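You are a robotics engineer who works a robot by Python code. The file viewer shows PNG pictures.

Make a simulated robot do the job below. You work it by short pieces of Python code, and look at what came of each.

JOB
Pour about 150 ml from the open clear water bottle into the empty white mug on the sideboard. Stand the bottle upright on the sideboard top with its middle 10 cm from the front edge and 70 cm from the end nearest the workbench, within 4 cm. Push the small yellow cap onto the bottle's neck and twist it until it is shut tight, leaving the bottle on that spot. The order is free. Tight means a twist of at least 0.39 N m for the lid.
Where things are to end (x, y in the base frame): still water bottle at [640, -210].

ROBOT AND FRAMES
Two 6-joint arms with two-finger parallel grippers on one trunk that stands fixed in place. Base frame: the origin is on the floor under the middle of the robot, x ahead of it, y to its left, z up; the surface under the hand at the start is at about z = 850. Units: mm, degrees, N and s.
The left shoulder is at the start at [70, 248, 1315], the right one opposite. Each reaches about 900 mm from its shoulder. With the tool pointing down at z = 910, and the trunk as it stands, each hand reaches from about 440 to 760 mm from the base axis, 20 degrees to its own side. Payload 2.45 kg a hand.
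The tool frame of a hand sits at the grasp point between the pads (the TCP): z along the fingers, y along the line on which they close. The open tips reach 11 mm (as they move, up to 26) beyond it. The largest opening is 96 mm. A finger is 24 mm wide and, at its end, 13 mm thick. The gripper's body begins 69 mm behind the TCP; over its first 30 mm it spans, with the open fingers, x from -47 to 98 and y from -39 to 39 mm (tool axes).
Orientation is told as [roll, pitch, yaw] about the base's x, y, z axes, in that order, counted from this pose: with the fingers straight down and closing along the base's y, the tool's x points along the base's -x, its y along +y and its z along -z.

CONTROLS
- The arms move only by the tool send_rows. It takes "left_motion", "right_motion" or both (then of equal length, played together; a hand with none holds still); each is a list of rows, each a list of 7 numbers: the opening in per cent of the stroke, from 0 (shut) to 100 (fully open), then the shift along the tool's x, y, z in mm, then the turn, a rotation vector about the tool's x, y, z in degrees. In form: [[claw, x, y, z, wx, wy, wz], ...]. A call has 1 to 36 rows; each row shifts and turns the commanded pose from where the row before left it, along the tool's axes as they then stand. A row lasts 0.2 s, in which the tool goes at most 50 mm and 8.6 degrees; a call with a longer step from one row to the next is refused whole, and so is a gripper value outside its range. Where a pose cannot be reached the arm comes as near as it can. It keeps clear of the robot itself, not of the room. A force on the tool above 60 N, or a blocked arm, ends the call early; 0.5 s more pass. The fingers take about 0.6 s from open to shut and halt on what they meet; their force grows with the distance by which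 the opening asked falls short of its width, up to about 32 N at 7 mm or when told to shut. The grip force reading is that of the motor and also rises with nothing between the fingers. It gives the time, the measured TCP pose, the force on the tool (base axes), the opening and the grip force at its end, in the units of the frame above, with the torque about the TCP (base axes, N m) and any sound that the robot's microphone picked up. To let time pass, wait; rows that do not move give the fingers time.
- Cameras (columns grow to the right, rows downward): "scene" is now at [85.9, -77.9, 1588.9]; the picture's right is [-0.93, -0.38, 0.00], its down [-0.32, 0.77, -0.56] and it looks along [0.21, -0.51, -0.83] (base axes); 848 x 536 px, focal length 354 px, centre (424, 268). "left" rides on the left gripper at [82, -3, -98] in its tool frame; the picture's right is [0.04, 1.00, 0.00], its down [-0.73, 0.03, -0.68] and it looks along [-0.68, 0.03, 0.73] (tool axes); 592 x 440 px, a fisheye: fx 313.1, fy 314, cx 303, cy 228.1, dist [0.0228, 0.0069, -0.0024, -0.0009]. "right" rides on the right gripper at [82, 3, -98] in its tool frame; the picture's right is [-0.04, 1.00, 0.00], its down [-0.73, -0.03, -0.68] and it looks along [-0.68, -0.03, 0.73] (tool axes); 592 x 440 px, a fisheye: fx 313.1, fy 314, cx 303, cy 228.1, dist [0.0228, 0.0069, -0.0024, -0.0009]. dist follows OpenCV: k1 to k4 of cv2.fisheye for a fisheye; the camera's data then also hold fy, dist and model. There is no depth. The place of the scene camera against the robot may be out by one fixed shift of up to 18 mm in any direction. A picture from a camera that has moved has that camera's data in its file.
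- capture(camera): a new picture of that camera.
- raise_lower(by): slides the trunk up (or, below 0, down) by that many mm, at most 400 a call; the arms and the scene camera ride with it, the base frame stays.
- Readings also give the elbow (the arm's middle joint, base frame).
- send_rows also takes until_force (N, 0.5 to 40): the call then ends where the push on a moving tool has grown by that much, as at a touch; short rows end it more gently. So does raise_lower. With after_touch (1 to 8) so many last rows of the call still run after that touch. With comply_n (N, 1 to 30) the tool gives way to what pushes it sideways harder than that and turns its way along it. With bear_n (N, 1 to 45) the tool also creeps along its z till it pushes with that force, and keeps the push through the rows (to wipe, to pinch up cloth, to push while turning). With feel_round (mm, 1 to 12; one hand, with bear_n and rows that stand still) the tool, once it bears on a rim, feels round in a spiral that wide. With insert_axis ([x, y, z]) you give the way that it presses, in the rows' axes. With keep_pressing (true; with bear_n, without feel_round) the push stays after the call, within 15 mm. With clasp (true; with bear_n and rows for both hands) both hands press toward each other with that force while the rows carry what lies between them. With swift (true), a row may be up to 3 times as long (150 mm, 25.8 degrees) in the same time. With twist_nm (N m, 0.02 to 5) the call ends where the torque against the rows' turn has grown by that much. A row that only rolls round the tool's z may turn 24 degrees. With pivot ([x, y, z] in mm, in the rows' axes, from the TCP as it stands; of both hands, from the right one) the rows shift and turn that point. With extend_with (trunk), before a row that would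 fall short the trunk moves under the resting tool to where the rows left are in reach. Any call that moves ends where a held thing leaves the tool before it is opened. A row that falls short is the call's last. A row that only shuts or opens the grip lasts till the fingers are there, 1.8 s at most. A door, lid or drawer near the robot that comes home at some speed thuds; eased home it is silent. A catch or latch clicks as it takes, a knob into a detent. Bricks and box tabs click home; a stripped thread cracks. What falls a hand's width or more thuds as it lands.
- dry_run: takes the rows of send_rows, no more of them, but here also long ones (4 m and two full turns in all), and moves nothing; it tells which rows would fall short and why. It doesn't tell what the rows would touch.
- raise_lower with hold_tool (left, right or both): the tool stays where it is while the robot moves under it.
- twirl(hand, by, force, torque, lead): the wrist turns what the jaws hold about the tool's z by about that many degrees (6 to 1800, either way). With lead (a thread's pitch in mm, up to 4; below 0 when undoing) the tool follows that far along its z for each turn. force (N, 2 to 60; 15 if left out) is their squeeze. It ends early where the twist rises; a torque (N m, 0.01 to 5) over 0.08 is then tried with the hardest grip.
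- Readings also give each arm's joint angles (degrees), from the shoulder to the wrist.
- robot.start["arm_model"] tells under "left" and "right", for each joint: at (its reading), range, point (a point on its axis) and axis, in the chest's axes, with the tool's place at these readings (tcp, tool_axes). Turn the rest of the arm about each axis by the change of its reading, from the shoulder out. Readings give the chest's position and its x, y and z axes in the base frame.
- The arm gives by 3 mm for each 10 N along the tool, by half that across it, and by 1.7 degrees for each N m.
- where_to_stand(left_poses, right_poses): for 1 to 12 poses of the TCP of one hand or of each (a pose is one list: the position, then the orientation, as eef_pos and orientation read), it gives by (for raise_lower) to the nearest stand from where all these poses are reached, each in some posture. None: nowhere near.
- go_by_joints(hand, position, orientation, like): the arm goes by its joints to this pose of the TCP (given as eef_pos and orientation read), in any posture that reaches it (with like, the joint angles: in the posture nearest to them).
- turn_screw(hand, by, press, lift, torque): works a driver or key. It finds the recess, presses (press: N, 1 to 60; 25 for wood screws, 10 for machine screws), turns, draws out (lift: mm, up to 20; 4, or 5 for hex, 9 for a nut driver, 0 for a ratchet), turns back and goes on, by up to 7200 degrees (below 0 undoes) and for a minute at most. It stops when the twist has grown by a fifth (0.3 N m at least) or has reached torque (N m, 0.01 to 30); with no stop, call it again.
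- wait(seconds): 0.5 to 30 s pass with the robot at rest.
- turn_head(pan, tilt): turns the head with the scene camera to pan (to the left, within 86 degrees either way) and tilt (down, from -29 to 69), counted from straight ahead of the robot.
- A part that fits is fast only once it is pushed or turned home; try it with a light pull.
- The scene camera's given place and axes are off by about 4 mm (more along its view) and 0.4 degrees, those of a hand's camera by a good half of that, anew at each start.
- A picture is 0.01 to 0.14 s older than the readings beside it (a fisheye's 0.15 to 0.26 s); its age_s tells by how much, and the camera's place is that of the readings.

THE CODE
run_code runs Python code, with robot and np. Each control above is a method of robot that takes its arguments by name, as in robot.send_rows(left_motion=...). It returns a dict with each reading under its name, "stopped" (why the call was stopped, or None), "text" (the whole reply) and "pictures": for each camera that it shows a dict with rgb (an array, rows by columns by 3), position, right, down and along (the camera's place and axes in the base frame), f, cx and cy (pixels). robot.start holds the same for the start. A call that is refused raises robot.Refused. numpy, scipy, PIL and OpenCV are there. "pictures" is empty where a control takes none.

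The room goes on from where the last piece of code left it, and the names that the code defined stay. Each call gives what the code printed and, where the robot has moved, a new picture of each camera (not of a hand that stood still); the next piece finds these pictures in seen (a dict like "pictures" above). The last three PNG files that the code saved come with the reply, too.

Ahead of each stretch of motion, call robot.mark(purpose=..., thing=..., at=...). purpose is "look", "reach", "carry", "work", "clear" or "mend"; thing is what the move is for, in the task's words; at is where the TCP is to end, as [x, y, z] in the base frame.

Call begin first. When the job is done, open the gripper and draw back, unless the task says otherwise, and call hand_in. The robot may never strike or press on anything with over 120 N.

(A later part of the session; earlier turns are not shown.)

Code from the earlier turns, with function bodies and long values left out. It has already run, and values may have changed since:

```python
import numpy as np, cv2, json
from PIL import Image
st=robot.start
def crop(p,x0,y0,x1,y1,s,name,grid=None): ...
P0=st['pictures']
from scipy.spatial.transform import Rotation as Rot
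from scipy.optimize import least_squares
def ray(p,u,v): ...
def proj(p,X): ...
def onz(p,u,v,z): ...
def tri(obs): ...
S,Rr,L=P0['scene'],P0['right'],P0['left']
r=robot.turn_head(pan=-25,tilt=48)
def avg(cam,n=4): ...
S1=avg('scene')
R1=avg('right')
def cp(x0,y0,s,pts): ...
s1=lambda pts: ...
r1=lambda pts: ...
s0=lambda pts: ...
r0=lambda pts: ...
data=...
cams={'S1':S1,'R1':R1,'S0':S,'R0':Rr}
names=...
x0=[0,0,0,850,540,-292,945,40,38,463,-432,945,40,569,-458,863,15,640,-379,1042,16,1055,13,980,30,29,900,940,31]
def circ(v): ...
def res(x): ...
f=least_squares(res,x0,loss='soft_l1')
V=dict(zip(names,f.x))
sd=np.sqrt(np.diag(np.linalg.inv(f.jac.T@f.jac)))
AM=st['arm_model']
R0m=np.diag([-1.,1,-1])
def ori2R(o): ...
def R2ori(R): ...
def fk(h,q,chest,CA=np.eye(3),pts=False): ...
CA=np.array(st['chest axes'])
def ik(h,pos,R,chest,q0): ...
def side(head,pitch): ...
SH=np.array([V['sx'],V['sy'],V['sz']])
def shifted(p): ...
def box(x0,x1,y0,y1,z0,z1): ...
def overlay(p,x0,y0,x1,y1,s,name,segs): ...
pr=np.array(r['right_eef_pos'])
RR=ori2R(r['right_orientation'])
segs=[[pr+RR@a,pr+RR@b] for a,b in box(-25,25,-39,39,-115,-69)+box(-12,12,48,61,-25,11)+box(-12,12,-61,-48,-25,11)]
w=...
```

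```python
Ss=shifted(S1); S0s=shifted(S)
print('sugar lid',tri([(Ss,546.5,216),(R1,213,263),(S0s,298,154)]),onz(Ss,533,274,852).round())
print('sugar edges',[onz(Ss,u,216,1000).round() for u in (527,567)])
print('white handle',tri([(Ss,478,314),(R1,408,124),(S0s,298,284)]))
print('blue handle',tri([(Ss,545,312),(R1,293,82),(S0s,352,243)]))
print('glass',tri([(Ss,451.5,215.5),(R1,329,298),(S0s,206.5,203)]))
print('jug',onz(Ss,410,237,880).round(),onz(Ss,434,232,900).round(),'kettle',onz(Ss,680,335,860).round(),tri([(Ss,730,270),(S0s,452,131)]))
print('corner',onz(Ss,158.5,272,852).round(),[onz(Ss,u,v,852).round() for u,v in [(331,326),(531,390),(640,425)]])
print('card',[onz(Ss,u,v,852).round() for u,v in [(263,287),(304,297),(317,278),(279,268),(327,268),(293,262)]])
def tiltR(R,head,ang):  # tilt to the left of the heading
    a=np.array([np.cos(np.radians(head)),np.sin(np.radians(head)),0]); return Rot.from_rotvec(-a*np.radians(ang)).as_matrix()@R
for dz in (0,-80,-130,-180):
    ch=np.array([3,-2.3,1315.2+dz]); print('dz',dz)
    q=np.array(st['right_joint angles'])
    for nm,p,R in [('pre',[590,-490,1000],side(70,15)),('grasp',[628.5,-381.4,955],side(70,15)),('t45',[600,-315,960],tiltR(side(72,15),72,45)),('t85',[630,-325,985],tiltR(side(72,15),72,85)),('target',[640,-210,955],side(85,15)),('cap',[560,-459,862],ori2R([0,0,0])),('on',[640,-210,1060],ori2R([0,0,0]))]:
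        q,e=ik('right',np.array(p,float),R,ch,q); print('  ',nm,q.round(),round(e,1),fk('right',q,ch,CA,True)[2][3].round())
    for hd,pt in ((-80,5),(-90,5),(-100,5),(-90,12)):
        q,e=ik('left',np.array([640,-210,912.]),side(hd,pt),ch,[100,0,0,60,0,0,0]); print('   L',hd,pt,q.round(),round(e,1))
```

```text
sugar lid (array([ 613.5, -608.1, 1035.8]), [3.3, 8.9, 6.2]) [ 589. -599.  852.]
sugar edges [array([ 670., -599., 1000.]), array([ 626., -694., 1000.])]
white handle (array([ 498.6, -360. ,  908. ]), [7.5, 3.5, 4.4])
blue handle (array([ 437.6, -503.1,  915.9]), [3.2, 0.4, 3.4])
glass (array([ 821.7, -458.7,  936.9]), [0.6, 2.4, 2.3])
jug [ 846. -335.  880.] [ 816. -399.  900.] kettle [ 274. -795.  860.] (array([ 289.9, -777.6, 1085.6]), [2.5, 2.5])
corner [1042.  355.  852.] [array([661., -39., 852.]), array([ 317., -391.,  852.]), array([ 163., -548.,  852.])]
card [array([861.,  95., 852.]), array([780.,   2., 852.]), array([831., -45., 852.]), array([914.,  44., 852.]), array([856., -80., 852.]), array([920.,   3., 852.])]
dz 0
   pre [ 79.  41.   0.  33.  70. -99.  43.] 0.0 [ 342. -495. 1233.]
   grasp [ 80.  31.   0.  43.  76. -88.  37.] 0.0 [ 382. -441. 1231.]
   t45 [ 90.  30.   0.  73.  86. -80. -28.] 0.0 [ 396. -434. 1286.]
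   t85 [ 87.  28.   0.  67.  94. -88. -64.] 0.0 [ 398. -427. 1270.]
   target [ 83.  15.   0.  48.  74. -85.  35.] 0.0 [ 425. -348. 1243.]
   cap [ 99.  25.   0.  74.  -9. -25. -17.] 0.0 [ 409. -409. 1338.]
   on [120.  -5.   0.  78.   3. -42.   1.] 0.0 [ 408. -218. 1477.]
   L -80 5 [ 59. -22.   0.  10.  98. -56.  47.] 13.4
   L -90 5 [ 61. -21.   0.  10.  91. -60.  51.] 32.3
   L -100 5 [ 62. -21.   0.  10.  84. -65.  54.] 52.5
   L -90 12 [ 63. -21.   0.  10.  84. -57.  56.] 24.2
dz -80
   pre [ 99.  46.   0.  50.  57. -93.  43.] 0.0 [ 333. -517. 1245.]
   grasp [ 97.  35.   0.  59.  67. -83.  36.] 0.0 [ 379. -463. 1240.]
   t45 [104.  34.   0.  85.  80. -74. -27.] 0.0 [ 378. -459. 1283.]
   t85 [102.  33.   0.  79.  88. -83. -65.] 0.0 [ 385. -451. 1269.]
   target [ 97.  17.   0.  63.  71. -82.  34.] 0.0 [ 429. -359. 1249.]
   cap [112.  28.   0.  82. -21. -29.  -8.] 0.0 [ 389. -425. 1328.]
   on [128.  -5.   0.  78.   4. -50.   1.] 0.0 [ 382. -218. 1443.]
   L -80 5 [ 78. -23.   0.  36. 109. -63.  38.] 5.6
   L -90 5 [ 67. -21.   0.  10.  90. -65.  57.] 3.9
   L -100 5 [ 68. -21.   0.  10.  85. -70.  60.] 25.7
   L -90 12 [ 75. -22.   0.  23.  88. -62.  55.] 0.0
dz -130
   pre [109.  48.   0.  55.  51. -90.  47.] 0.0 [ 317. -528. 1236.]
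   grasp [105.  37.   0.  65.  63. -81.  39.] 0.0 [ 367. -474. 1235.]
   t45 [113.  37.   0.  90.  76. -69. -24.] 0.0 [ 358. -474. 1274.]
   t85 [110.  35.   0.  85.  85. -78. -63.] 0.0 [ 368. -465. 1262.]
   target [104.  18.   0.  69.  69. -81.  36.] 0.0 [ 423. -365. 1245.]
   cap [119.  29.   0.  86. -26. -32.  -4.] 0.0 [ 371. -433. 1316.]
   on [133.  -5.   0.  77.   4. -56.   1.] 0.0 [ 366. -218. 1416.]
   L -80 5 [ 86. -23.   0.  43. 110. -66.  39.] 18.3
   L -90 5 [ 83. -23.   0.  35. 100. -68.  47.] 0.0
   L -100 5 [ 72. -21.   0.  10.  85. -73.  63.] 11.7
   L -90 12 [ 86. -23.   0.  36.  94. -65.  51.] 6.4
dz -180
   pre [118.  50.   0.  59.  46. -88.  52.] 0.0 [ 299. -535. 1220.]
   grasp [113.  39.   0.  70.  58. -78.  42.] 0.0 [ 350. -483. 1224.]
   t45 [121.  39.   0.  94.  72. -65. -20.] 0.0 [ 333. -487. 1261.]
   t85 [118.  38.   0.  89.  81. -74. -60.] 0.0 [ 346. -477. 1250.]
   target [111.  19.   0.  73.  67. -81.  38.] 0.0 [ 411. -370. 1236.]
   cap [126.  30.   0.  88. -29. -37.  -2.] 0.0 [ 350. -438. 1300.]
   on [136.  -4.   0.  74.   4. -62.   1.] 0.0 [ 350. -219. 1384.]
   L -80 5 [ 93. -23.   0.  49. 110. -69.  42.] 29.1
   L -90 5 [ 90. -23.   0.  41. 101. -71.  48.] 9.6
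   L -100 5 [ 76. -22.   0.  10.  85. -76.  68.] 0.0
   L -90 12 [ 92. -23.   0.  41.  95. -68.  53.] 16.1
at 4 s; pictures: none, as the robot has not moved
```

```python
# sugar jar fit
def fitcirc(obs,x0,fixz=None):
    def e(x):
        z=x[2] if fixz is None else fixz
        return [np.hypot(*(onz(p,u,v,z)[:2]-x[:2]))-x[3] for p,u,v in obs]+[1e-3*(x[2]-x0[2])]
    s=least_squares(e,x0); return s.x.round(1),np.round(s.fun[:-1],1)
print(fitcirc([(Ss,546,203),(Ss,526.5,214),(Ss,567,219),(Ss,548,228.5),(Ss,533,224),(S0s,278,158),(S0s,292,143),(S0s,289,167),(R1,215,294),(R1,246,270),(R1,235,287),(R1,195,291)],[610,-610,1020,45]))
OBS={'wmug':(534.6,-295.7,40,947),'whandle':(508,-352,17,937),'bmug':(457.2,-433.4,40,952),'bhandle':(441,-492,17,942),'sugar':(612,-612,52,1035),'kettle':(280,-785,105,1100),
     'glass':(822,-459,42,945),'jug':(846,-340,65,965),'cap':(560,-459,16,867),'bottle':(628.5,-381.4,33,990),'neck':(628.5,-381.4,20,1062),'inkpad':(930,-60,75,880)}
def gspheres(w):
    s=[]
    for sg in(1,-1):
        for x in(-6,6):
            for z in(-18,-5,8): s.append((x,sg*(w/2+6.5),z+(96-w)*0.2,6.5))
        k=np.array([0,sg*(w/2+12),-30+(96-w)*0.2]); b=np.array([0,sg*22,-72])
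        for t in np.linspace(0,1,4): s.append((*(k*(1-t)+b*t),13))
    for x in(-15,15):
        for y in(-29,-10,10,29):
            for z in(-79,-92,-105): s.append((x,y,z,11))
    s+=[(-41,0,-92,7),(-41,0,-115,7),(0,0,-125,36),(0,0,-150,36),(0,0,-207,54),(90,0,-106,30),(50,0,-118,12)]
    return np.array(s,float)
def sdist(P,r,skip=(),obs=None):
    out={}
    for k,(x,y,rad,zt) in (obs or OBS).items():
        if k in skip: continue
        dh=np.hypot(P[:,0]-x,P[:,1]-y)-rad; dv=P[:,2]-zt
        d=np.where((dh>0)&(dv>0),np.hypot(dh,dv),np.maximum(dh,dv))-r
        out[k]=d.min()
    out['table']=(P[:,2]-r-853).min()
    out['wall']=(940-(P[:,0]*0.717-P[:,1]*0.697)-r).min()
    return out
def handsph(h,p,R,w,q=None,ch=None):
    g=gspheres(w); P=p+g[:,:3]@R.T; rr=g[:,3]
    if q is not None:
        J=fk(h,q,ch,CA,True)[2]
        F=np.array([J[3]*t+J[5]*(1-t) for t in np.linspace(0.15,1,8)]); P=np.r_[P,F]; rr=np.r_[rr,np.full(8,48)]
    return P,rr
def check(h,path,ch,q,skip=(),verbose=False,extra=None):
    best={};qs=[];emax=0
    for i,(p,R,w) in enumerate(path):
        q,e=ik(h,p,R,ch,q); qs.append(q); emax=max(emax,e)
        P,rr=handsph(h,p,R,w,q,ch)
        for k,d in sdist(P,rr,skip).items():
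            if d<best.get(k,(1e9,))[0]: best[k]=(round(d),i)
        if verbose: print(i,p.round(),q.round(),round(e,1))
    print('ik err',round(emax,1),{k:v for k,v in best.items() if v[0]<70}); return qs
def rows_from(p0,R0,path):
    rows=[]
    for p,R,w in path:
        d=R0.T@(p-p0); rv=Rot.from_matrix(R0.T@R).as_rotvec(degrees=True)
        rows.append([float(np.clip(w/96*100,0,100)),*map(float,d),*map(float,rv)]); p0,R0=p,R
    return rows
def steps(rows):
    a=np.array(rows); return np.linalg.norm(a[:,1:4],axis=1).round(1),np.linalg.norm(a[:,4:],axis=1).round(1)
def ease(n):
    t=np.arange(1,n+1)/n; return t*t*(3-2*t)
def trap(n,k=2):
    v=np.minimum(1,np.minimum(np.arange(1,n+1),np.arange(n,0,-1))/(k+1)); return np.cumsum(v)/v.sum()
def slerp(Ra,Rb,t): return Ra@Rot.from_rotvec(t*Rot.from_matrix(Ra.T@Rb).as_rotvec()).as_matrix()
def pose(rd,h): return np.array(rd[h+'_eef_pos'],float),ori2R(rd[h+'_orientation'])
DZ=-95; ch=np.array([3,-2.3,1315.2+DZ])
Rg=side(48,15); Pg=np.array([628.5,-381.4,953]); Ppre=Pg-85*Rg[:,2]+[0,0,12]
p0,R0=pose(w,'right'); p0=p0+[0,0,DZ]
q0=np.array(w['right_joint angles'])
print(Rot.from_matrix(R0.T@Rg).as_rotvec(degrees=True),np.linalg.norm(Rot.from_matrix(R0.T@Rg).as_rotvec(degrees=True)))
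def bez(pts,t):
    pts=[np.array(p,float) for p in pts]
    while len(pts)>1: pts=[a*(1-t)+b*t for a,b in zip(pts,pts[1:])]
    return pts[0]
path=[(bez([p0,[490,-480,1075],Ppre],t),slerp(R0,Rg,t),96) for t in trap(21)]
qs=check('right',path,ch,q0,verbose=True)
print(steps(rows_from(p0,R0,path)))
check('right',[(Ppre*(1-t)+Pg*t,Rg,96) for t in ease(6)],ch,qs[-1])
```

```text
(array([ 628.6, -623.7, 1024.5,   50.4]), array([ 1.2,  1.1, -1.9, -0.3,  3.3, -1.5,  2.4, -4.7, -0.9,  4.4, -3. ,
       -0.2]))
[-83.60052021  36.98440918 108.92875713] 142.20537131309243
0 [ 421. -493. 1078.] [167.  61.   0. 112. -65. -67.  22.] 0.0
1 [ 426. -492. 1078.] [165.  59.   0. 109. -60. -67.  22.] 0.0
2 [ 434. -490. 1077.] [162.  58.   0. 105. -53. -66.  21.] 0.0
3 [ 441. -489. 1075.] [159.  57.   0. 101. -46. -66.  21.] 0.0
4 [ 449. -487. 1073.] [157.  57.   0.  98. -39. -66.  21.] 0.0
5 [ 457. -485. 1071.] [154.  56.   0.  94. -32. -66.  22.] 0.0
6 [ 465. -483. 1068.] [151.  56.   0.  91. -26. -67.  22.] 0.0
7 [ 473. -480. 1064.] [149.  57.   0.  89. -20. -67.  23.] 0.0
8 [ 481. -478. 1060.] [146.  57.   0.  87. -14. -67.  24.] 0.0
9 [ 489. -475. 1056.] [144.  57.   0.  85.  -8. -67.  26.] 0.0
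10 [ 497. -473. 1051.] [141.  57.   0.  83.  -2. -67.  27.] 0.0
11 [ 505. -470. 1046.] [139.  58.   0.  83.   4. -66.  29.] 0.0
12 [ 514. -467. 1040.] [137.  58.   0.  82.  10. -65.  30.] 0.0
13 [ 522. -464. 1034.] [134.  59.   0.  82.  17. -64.  31.] 0.0
14 [ 530. -461. 1027.] [132.  59.   0.  83.  23. -62.  32.] 0.0
15 [ 539. -457. 1020.] [130.  59.   0.  83.  30. -61.  32.] 0.0
16 [ 547. -454. 1013.] [128.  59.   0.  85.  38. -59.  32.] 0.0
17 [ 556. -450. 1005.] [125.  58.   0.  86.  46. -58.  31.] 0.0
18 [ 565. -446.  996.] [123.  57.   0.  87.  55. -57.  29.] 0.0
19 [ 571. -444.  990.] [121.  56.   0.  88.  61. -57.  28.] 0.0
20 [ 574. -442.  987.] [120.  56.   0.  89.  64. -57.  28.] 0.0
ik err 0.0 {'wmug': (67, 20), 'whandle': (52, 20), 'bmug': (32, 20), 'bhandle': (52, 20), 'sugar': (40, 16), 'bottle': (51, 20), 'neck': (63, 15)}
(array([ 2.6,  5.2,  7.9,  8.1,  8.2,  8.5,  8.7,  9. ,  9.2,  9.5,  9.9,
       10.2, 10.5, 10.9, 11.2, 11.6, 12. , 12.4, 12.8,  8.7,  4.4]), array([2.5, 5. , 7.5, 7.5, 7.5, 7.5, 7.5, 7.5, 7.5, 7.5, 7.5, 7.5, 7.5,
       7.5, 7.5, 7.5, 7.5, 7.5, 7.5, 5. , 2.5]))
ik err 0.0 {'wmug': (23, 5), 'whandle': (33, 4), 'bmug': (26, 3), 'bhandle': (27, 5), 'sugar': (37, 5), 'cap': (63, 5), 'bottle': (15, 4), 'neck': (28, 4)}
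at 4 s; pictures: none, as the robot has not moved
```

```python
OBS['sugar']=(620,-616,54,1035)
RL=side(-90,8); PLs=np.array([628,-20,1050.])
pl,Rl=pose(w,'left'); pl=pl+[0,0,DZ]
pathL=[(pl*(1-t)+PLs*t,slerp(Rl,RL,t),96) for t in trap(21)]
qL=check('left',pathL,ch,np.array(w['left_joint angles']))
print(qL[5].round(),qL[10].round(),qL[-1].round())
check('left',[(PLs*(1-t)+np.array([636,-210,915])*t,RL,96) for t in ease(6)],ch,qL[-1],verbose=True)
robot.mark(purpose="reach",thing="clear water bottle",at=Pg.tolist())
r=robot.raise_lower(by=DZ); print(r['text'])
p0,R0=pose(r,'right'); pl,Rl=pose(r,'left')
path=[(bez([p0,[490,-480,1075],Ppre],t),slerp(R0,Rg,t),96) for t in trap(21)]
pathL=[(pl*(1-t)+PLs*t,slerp(Rl,RL,t),96) for t in trap(21)]
rowsR=rows_from(p0,R0,path); rowsL=rows_from(pl,Rl,pathL)
print(robot.dry_run(left_motion=rowsL,right_motion=rowsR)['text'])
```

```text
ik err 0.0 {}
[135.  -1.   0.  80.  21. -70.  10.] [124.  -1.   0.  73.  43. -79.  22.] [110.  -8.   0.  76.  93. -82.  34.]
0 [ 629.  -34. 1040.] [109.  -9.   0.  75.  94. -81.  34.] 0.0
1 [ 630.  -69. 1015.] [105. -13.   0.  70.  97. -79.  35.] 0.0
2 [ 632. -115.  982.] [ 99. -17.   0.  62. 100. -76.  36.] 0.0
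3 [ 634. -161.  950.] [ 91. -20.   0.  51. 101. -71.  40.] 0.0
4 [ 635. -196.  925.] [ 83. -22.   0.  38.  98. -67.  45.] 0.0
5 [ 636. -210.  915.] [ 79. -23.   0.  30.  95. -65.  49.] 0.0
ik err 0.0 {'wmug': (44, 5), 'table': (27, 5)}
t: 6.2
left_eef_pos: [562.4, 247.5, 1144.6]
left_orientation: [0.1, 0.0, 0.0]
left_contact_force: [0.6, -0.5, 0.2]
left_ft_torque: [0.0, 0.0, -0.02]
left_grip_width: 95.8
left_grasp_force: 0.0
left_joint angles: [147.8, 0.0, 0.0, 96.2, 0.0, -51.5, 0.0]
left_elbow: [296.0, 251.1, 1521.2]
right_eef_pos: [418.5, -493.6, 1077.8]
right_orientation: [0.2, 0.0, 0.0]
right_contact_force: [0.6, -0.2, -0.1]
right_ft_torque: [0.03, -0.01, 0.02]
right_grip_width: 95.7
right_grasp_force: 0.1
right_joint angles: [169.8, 62.5, 0.0, 114.7, -68.8, -69.4, 23.3]
right_elbow: [130.6, -580.8, 1386.9]
trunk travel left (down, up): [-705.0, 135.0]
chest position: [3.0, -1.4, 1219.8]
chest axes: [[1.0, 0.0, -0.0027], [0.0, 1.0, 0.0015], [0.0027, -0.0015, 1.0]]
head pan, tilt: [-25.0, 47.9]
every row is in reach
at 6 s; pictures: scene, right, left
```

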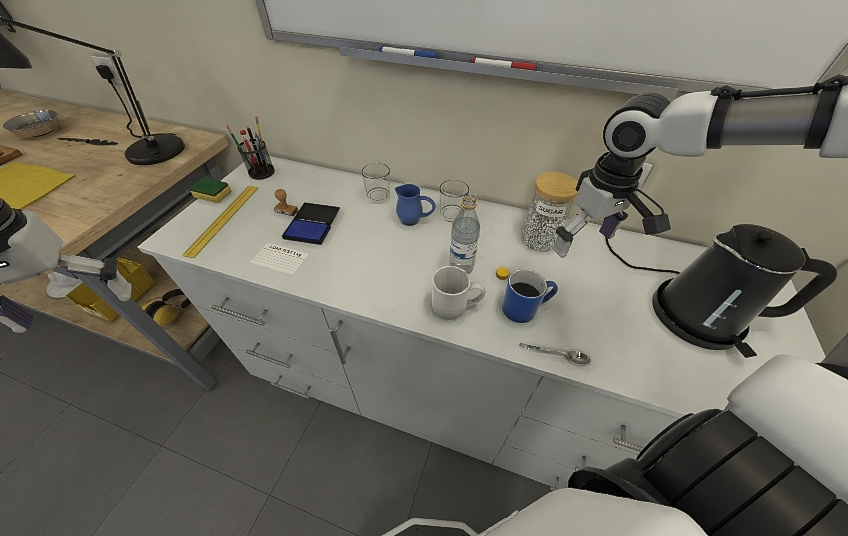

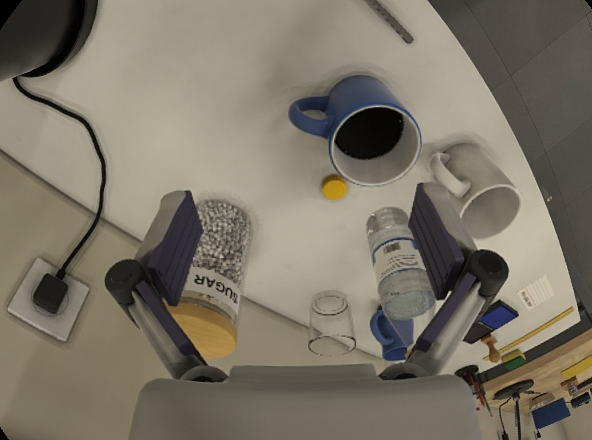

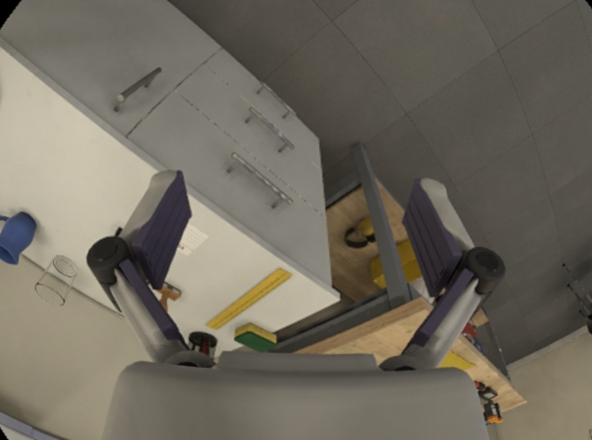

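```python
S2=avg('scene'); R2=avg('right')
def ring(x,y,z,rad,n=40): return [np.array([x+rad*np.cos(t),y+rad*np.sin(t),z]) for t in np.linspace(0,2*np.pi,n)]
segs=[ring(534.6,-295.7,945,38),ring(534.6,-295.7,853,38),ring(457.2,-433.4,950,38),ring(560,-459,866,15.2),ring(628.5,-381.4,856,32),ring(628.5,-381.4,988,29),ring(628.5,-381.4,1060.5,13.5),ring(620,-616,1028,50),ring(620,-616,853,48)]
overlay(shifted(S2),415,160,595,335,6,'a.png',segs)
overlay(R2,150,60,530,380,3,'b.png',segs)
```

```text
at 6 s; pictures: a.png, b.png
```

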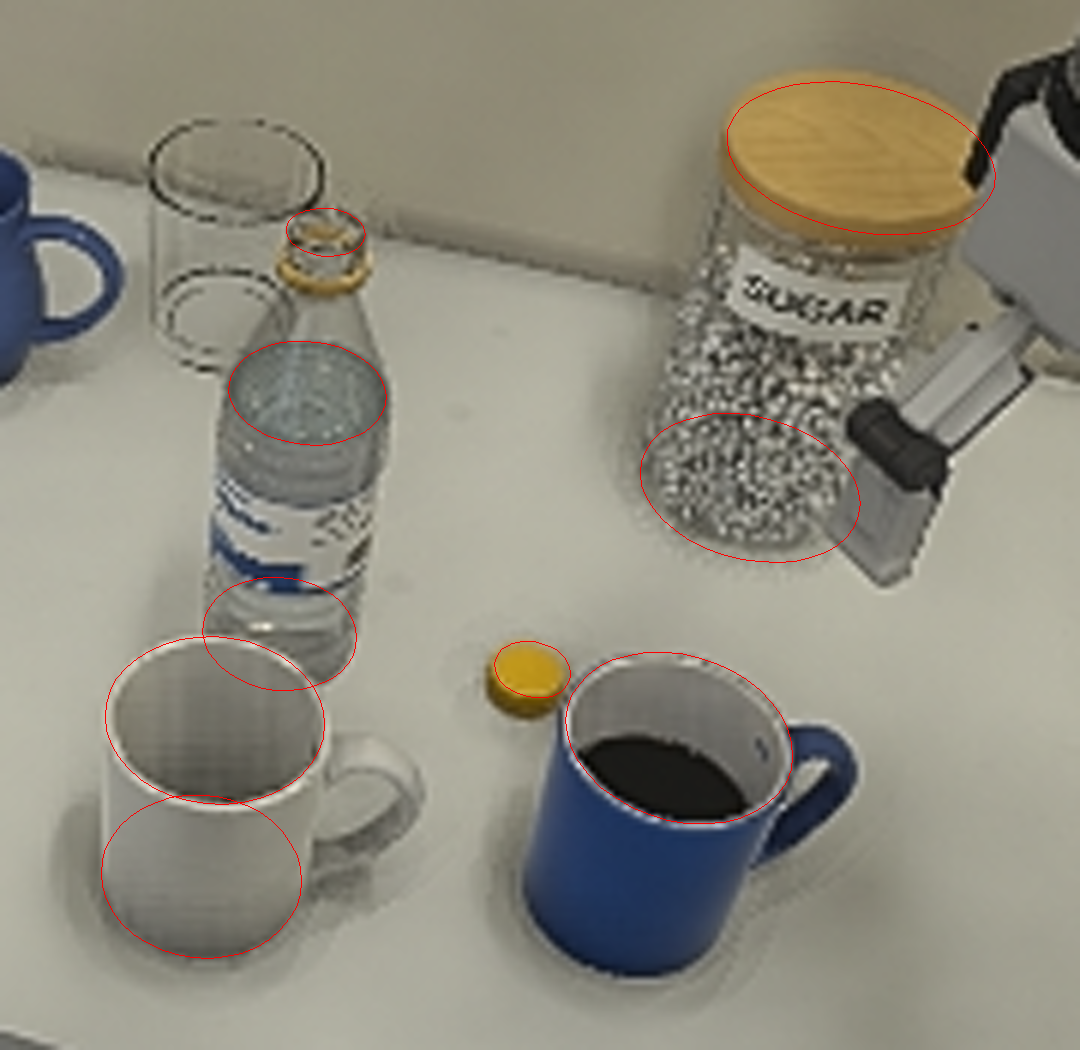

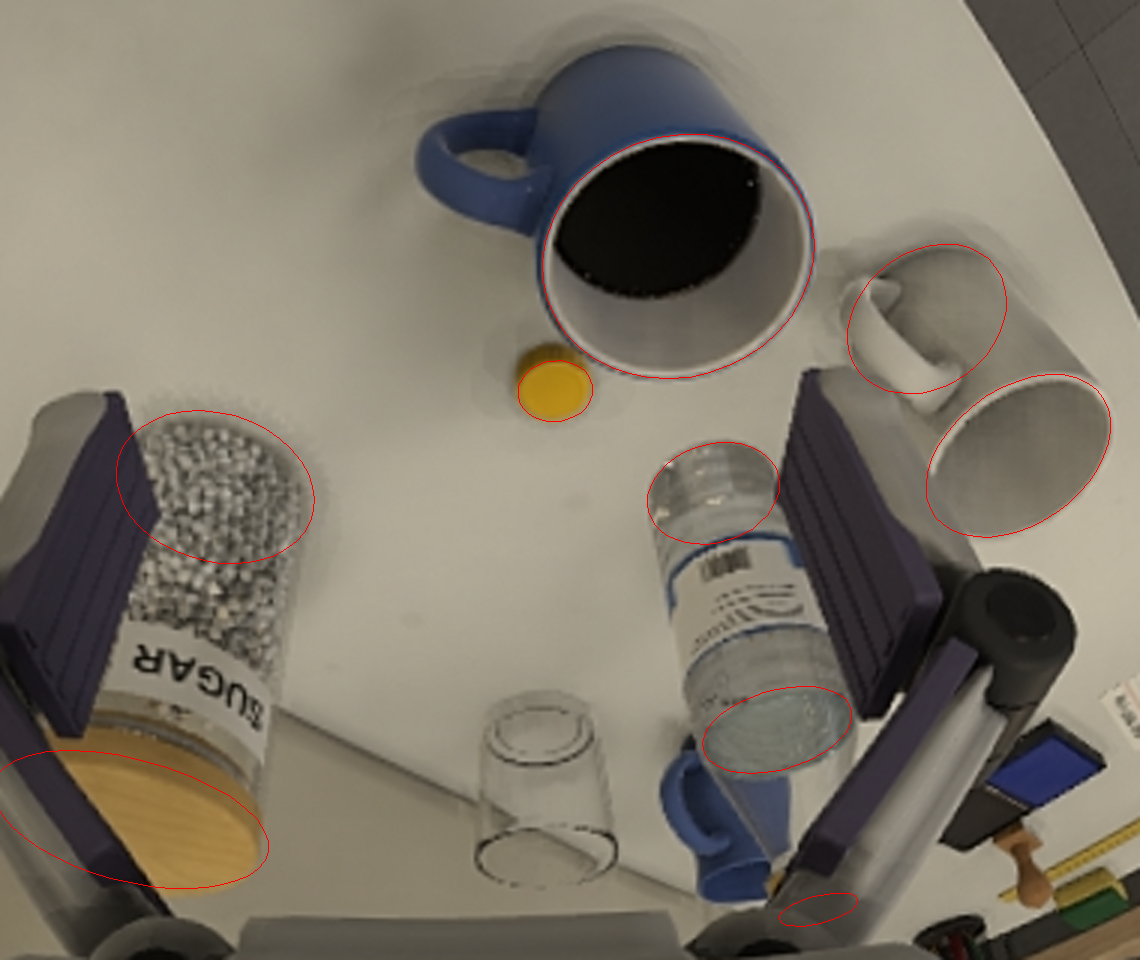

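```python
robot.mark(purpose="reach",thing="clear water bottle",at=Pg.tolist())
r=robot.send_rows(left_motion=rowsL,right_motion=rowsR); print(r['text'])
cmd={'right':(Ppre.copy(),Rg.copy()),'left':(PLs.copy(),RL.copy())}
print(Ppre,R2ori(Rg),R2ori(RL))
S3=avg('scene'); R3=avg('right'); L3=avg('left')
overlay(R3,100,0,500,400,3,'b.png',segs+[ring(628.5,-381.4,914.6,32.5),ring(628.5,-381.4,961.5,32.5)])
overlay(L3,200,0,500,200,4,'c.png',segs)
```

```text
t: 11.7
left_eef_pos: [627.9, -19.0, 1051.5]
left_orientation: [-0.2, 82.1, 89.7]
left_contact_force: [-0.1, -0.1, -0.5]
left_ft_torque: [-0.01, 0.0, 0.01]
left_grip_width: 95.8
left_grasp_force: 0.0
left_joint angles: [111.1, -7.4, 0.0, 78.0, 93.0, -81.9, 33.1]
left_elbow: [429.3, 201.3, 1322.5]
right_eef_pos: [572.5, -441.3, 990.1]
right_orientation: [0.3, 74.7, -131.6]
right_contact_force: [0.0, -0.4, -0.3]
right_ft_torque: [0.0, 0.0, -0.03]
right_grip_width: 95.7
right_grasp_force: 0.0
right_joint angles: [122.3, 57.5, 0.0, 91.0, 62.6, -55.0, 27.4]
right_elbow: [256.4, -563.6, 1300.3]
left joints allow a turn about the tool's z of: [200.0, -130.0]
right joints allow a turn about the tool's z of: [140.0, -200.0]
trunk travel left (down, up): [-705.0, 135.0]
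chest position: [5.4, -2.5, 1220.0]
chest axes: [[1.0, 0.0, -0.004], [0.0, 1.0, 0.0019], [0.004, -0.0019, 1.0]]
head pan, tilt: [-25.0, 47.9]
[ 573.56190462 -442.41493627  986.99961883] [ 1.27222187e-14  7.50000000e+01 -1.32000000e+02] [-6.36110936e-14  8.20000000e+01  9.00000000e+01]
at 12 s; pictures: scene, right, left, b.png, c.png
```

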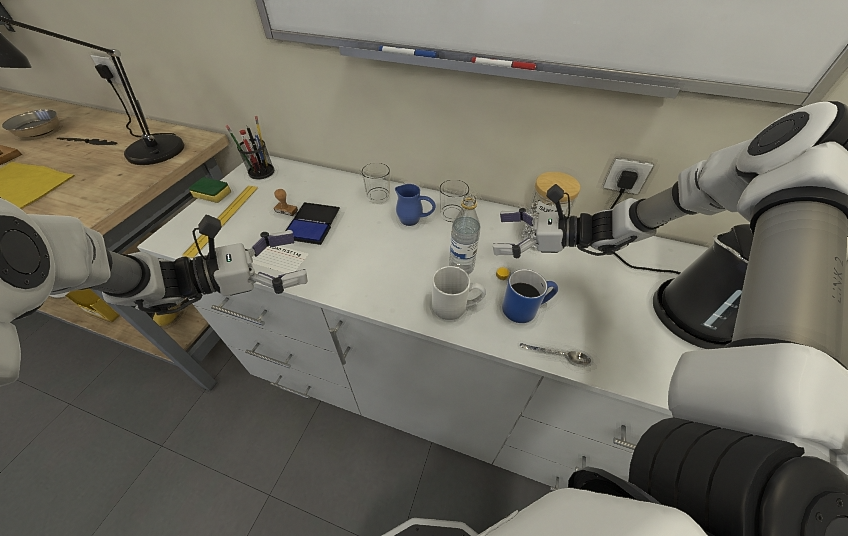

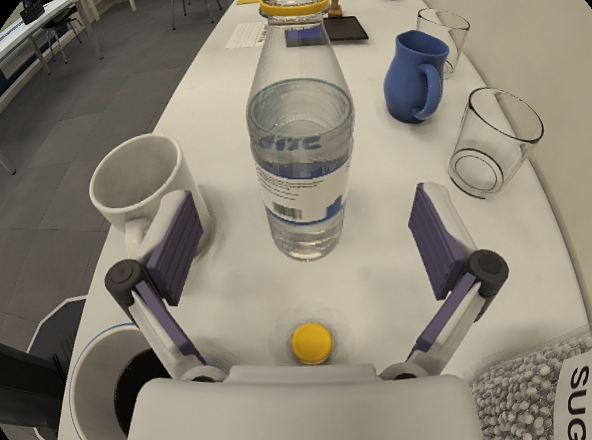

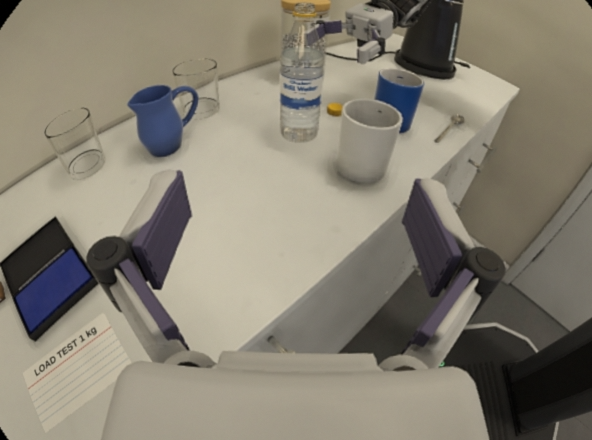

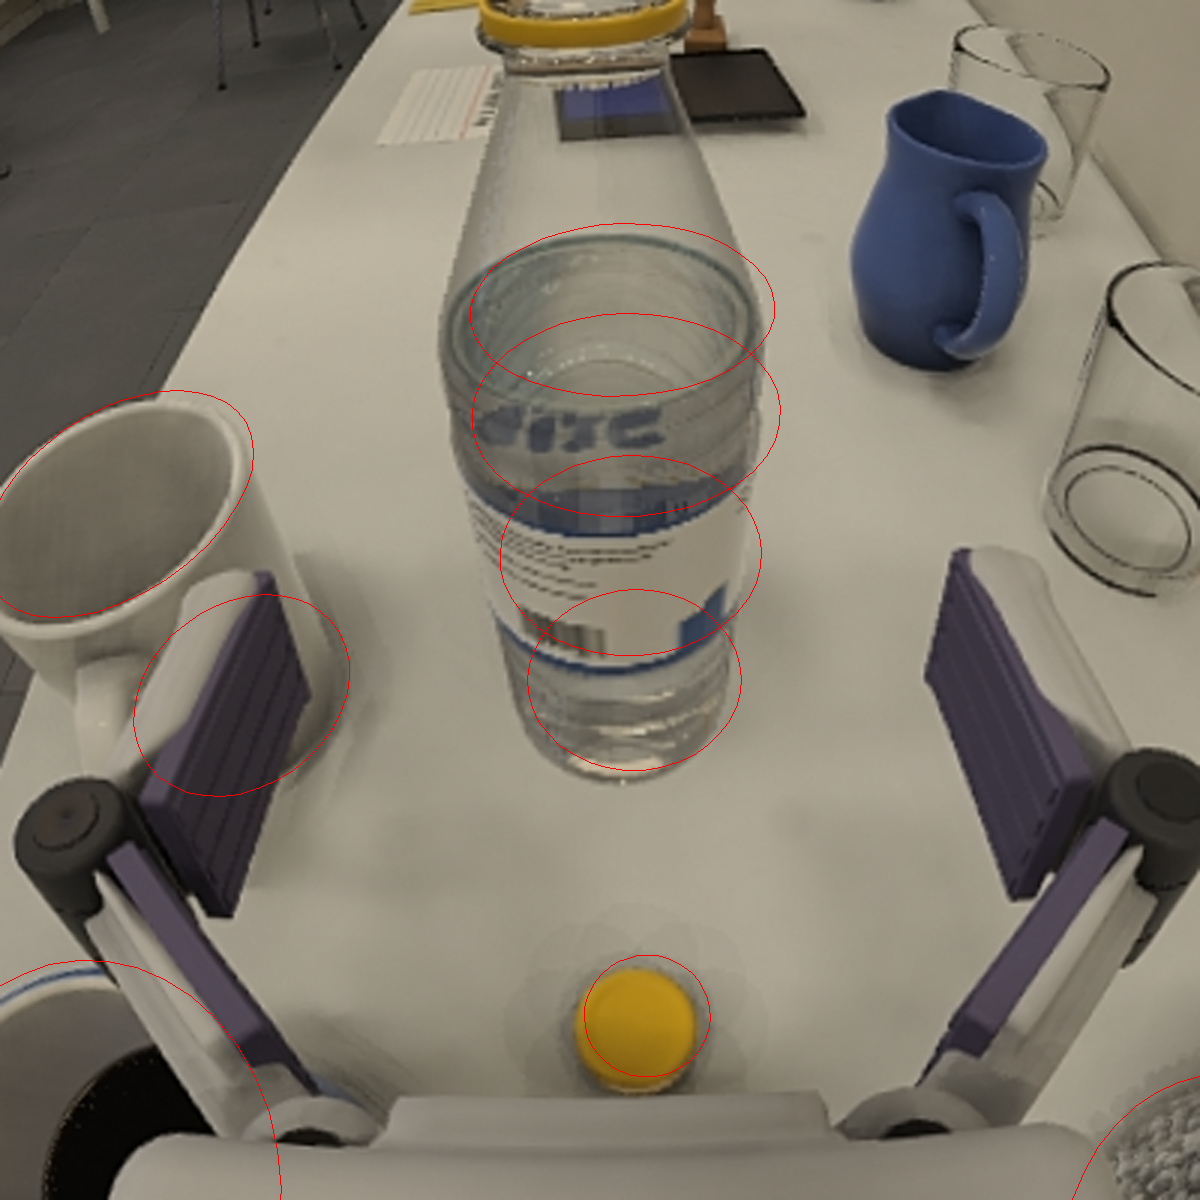

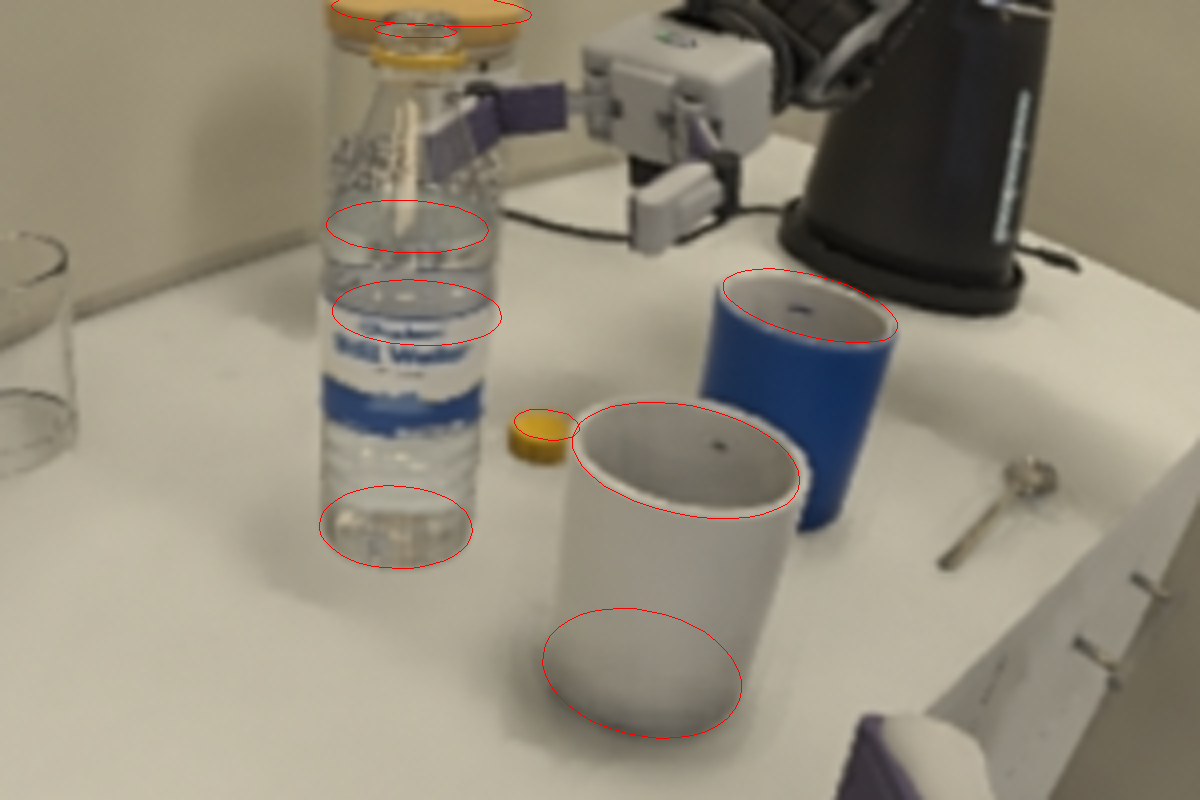

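```python
crop(R3,230,0,380,140,8,'a.png',10)
crop(R3,230,130,380,270,8,'b.png',10)
crop(L3,265,0,345,150,8,'c.png',10)
pR3,RR3=pose(r,'right')
def toolcam(p,pos,R):
    q=dict(p); q['position']=R.T@(p['position']-pos)
    for k in('right','down','along'): q[k]=R.T@p[k]
    return q
TC=toolcam(R3,pR3,RR3); print(TC['position'],TC['right'],TC['down'],TC['along'])
def onplane(p,u,v,ax,val):
    o,d=ray(p,u,v); return o+d*(val-o[ax])/d[ax]
for (X,Y),xx in [((272,573),12),((311,695),-12),((232,917),-12),((952,550),12),((925,678),-12),((1012,899),-12)]:
    u,v=cp(100,0,3,[(X,Y)])[0]; print(onplane(TC,u,v,0,xx).round(1),onplane(TC,u,v,1,48*np.sign(X-600)).round(1))
```

```text
[ 80.37631199   1.80635493 -94.25091805] [-0.04050187  0.99919809 -0.00146232] [-0.7341487  -0.03073657 -0.67825606] [-0.67780666 -0.02640802  0.7347576 ]
[ 12.  -46.1   4.1] [  9.3 -48.    8. ]
[-12.  -47.1   5.9] [-13.7 -48.    7.7]
[-12.  -48.7 -34.1] [-10.6 -48.  -34.9]
[12.  44.1  4. ] [ 5.6 48.  13.2]
[-12.   45.    5.5] [-18.4  48.   12.4]
[-12.   46.8 -34.3] [-14.4  48.  -32.7]
at 12 s; pictures: a.png, b.png, c.png
```

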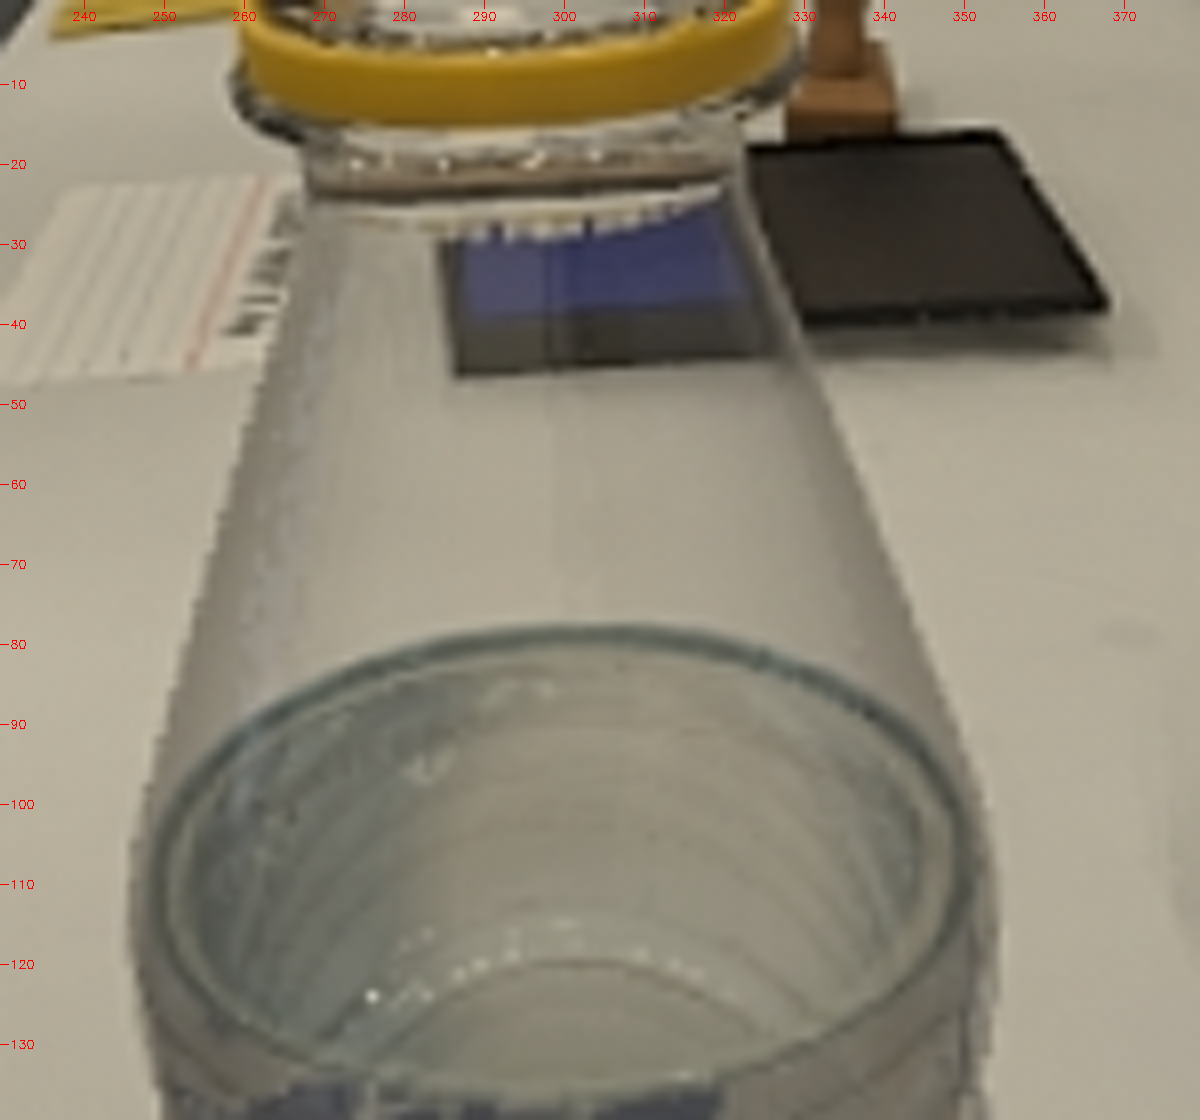

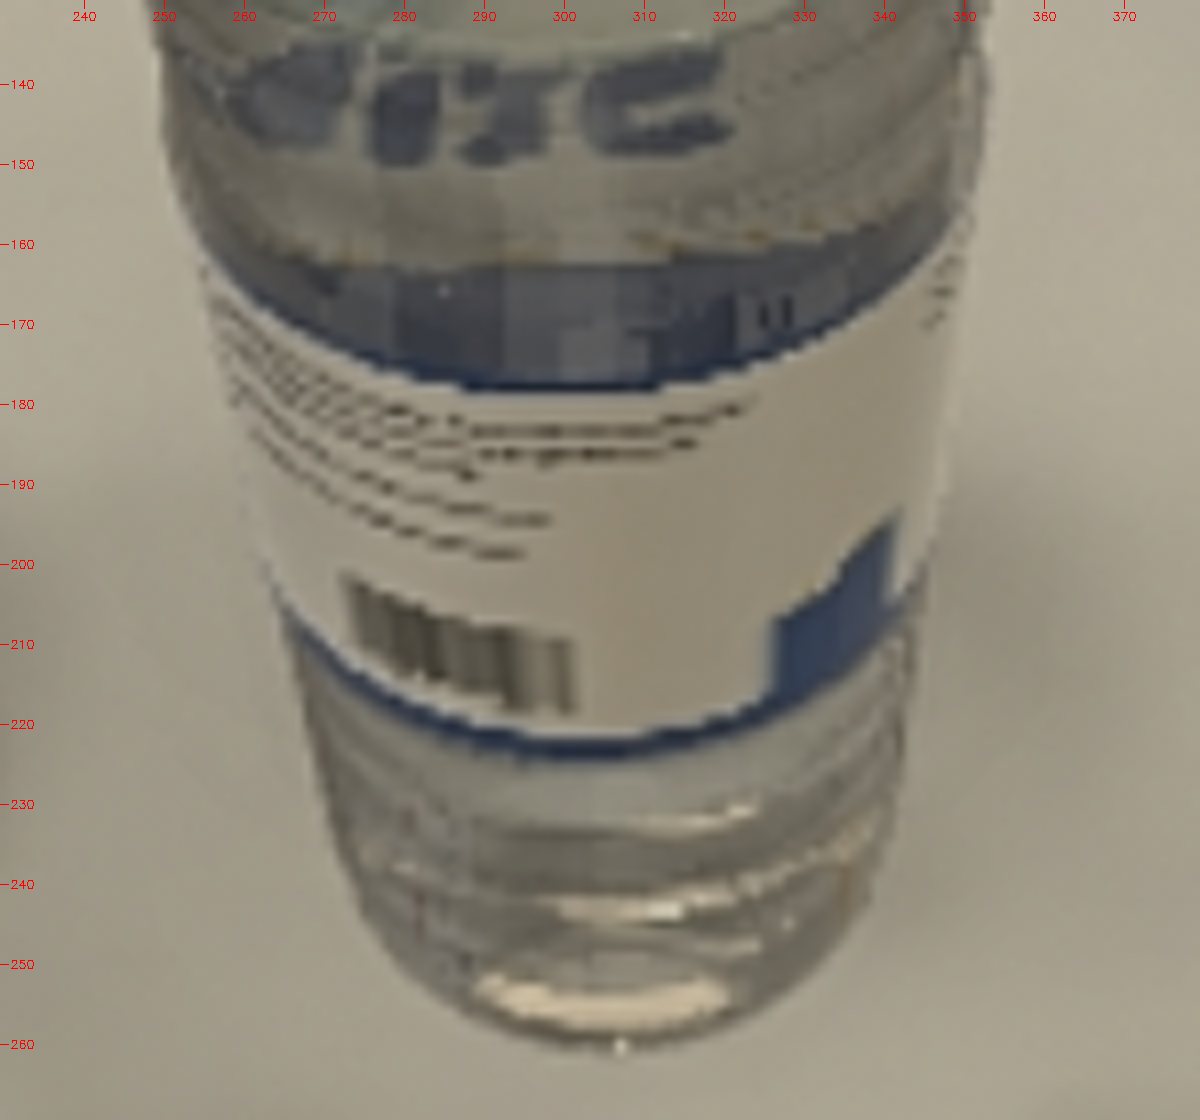

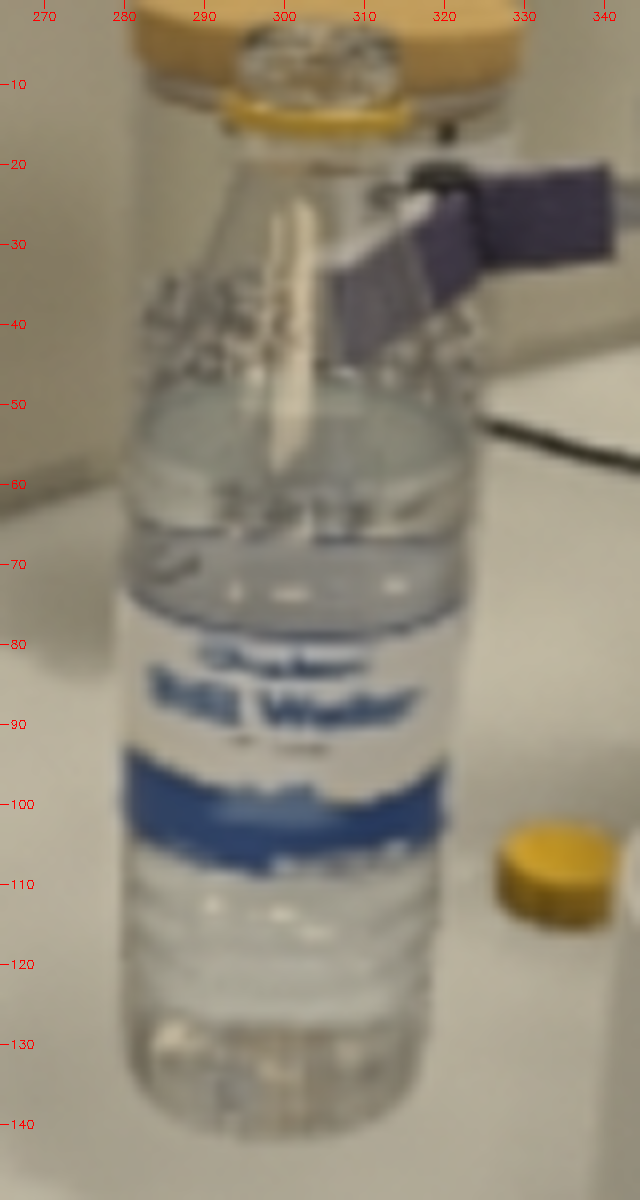

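```python
for h in('right','left'):
    c=robot.capture(camera=h); p,Rm=pose(c,h); T=toolcam(c['pictures'][h],p,Rm)
    print(h,p,c[h+'_orientation'],c['pictures'][h]['position'],T['position'].round(1),T['along'].round(4))
    p,Rm=pose(st,h); T=toolcam(P0[h],p,Rm); print('  start',T['position'].round(1),T['along'].round(4))
print(R3['position'],r['pictures']['right']['position'] if 'right' in r['pictures'] else None, R2['position'])
print(c['text'])
```

```text
Traceback (most recent call last):
  File "code13", line 3, in <module>
    c=robot.capture(camera=h); p,Rm=pose(c,h); T=toolcam(c['pictures'][h],p,Rm)
                                    ~~~~^^^^^
  File "code8", line 61, in pose
    def pose(rd,h): return np.array(rd[h+'_eef_pos'],float),ori2R(rd[h+'_orientation'])
                                    ~~^^^^^^^^^^^^^^
KeyError: 'right_eef_pos'
at 12 s; pictures: none, as the robot has not moved
```

```python
print(c['text'],c.keys())
w=robot.wait(seconds=2); print(w['text'])
for h in('right','left'):
    c=robot.capture(camera=h); p,Rm=pose(w,h); T=toolcam(c['pictures'][h],p,Rm)
    print(h,p,c['pictures'][h]['position'],T['position'].round(1),T['along'].round(4))
    p,Rm=pose(st,h); T=toolcam(P0[h],p,Rm); print('  start',T['position'].round(1),T['along'].round(4))
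print(R3['position'],L3['position'],r['pictures'].keys(), R2['position'])
F0=np.array(w['right_mean force'])
```

```text
taken dict_keys(['stopped', 'text', 'taken', 'pictures'])
t: 13.7
left_eef_pos: [628.1, -19.2, 1051.3]
left_orientation: [-0.1, 82.1, 89.7]
left_contact_force: [0.2, 0.0, 0.6]
left_mean force: [0.06, 0.08, 0.12]
left_ft_torque: [0.01, 0.0, 0.02]
left_grip_width: 95.8
left_grasp_force: 0.0
left_joint angles: [111.1, -7.5, 0.0, 78.0, 93.0, -82.0, 33.1]
left_elbow: [429.5, 198.1, 1325.2]
right_eef_pos: [572.7, -441.5, 989.8]
right_orientation: [0.3, 74.7, -131.6]
right_contact_force: [-0.8, 0.6, 0.0]
right_mean force: [-0.12, -0.03, -0.12]
right_ft_torque: [-0.03, 0.0, -0.01]
right_grip_width: 95.7
right_grasp_force: 0.1
right_joint angles: [122.3, 57.5, 0.0, 91.0, 62.6, -55.0, 27.4]
right_elbow: [256.4, -563.6, 1300.3]
trunk travel left (down, up): [-705.0, 135.0]
chest position: [5.6, -2.6, 1220.0]
chest axes: [[1.0, 0.0, -0.0042], [0.0, 1.0, 0.0019], [0.0042, -0.0019, 1.0]]
head pan, tilt: [-25.0, 47.9]
right [ 572.7 -441.5  989.8] [ 527.5 -494.5 1092.2] [ 80.4   1.9 -94.2] [-0.6779 -0.0267  0.7347]
  start [ 81.5   5.5 -94.5] [-0.6772 -0.0267  0.7354]
left [ 628.1  -19.2 1051.3] [ 630.7   65.9 1145.5] [ 81.6  -2.3 -97.2] [-0.6783  0.0269  0.7343]
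  start [ 84.1  -4.5 -96.7] [-0.6786  0.0277  0.734 ]
[ 527.2 -494.3 1092.5] [ 630.5   66.1 1145.7] dict_keys([]) [ 336.2 -488.9 1175.2]
at 14 s; pictures: scene
```

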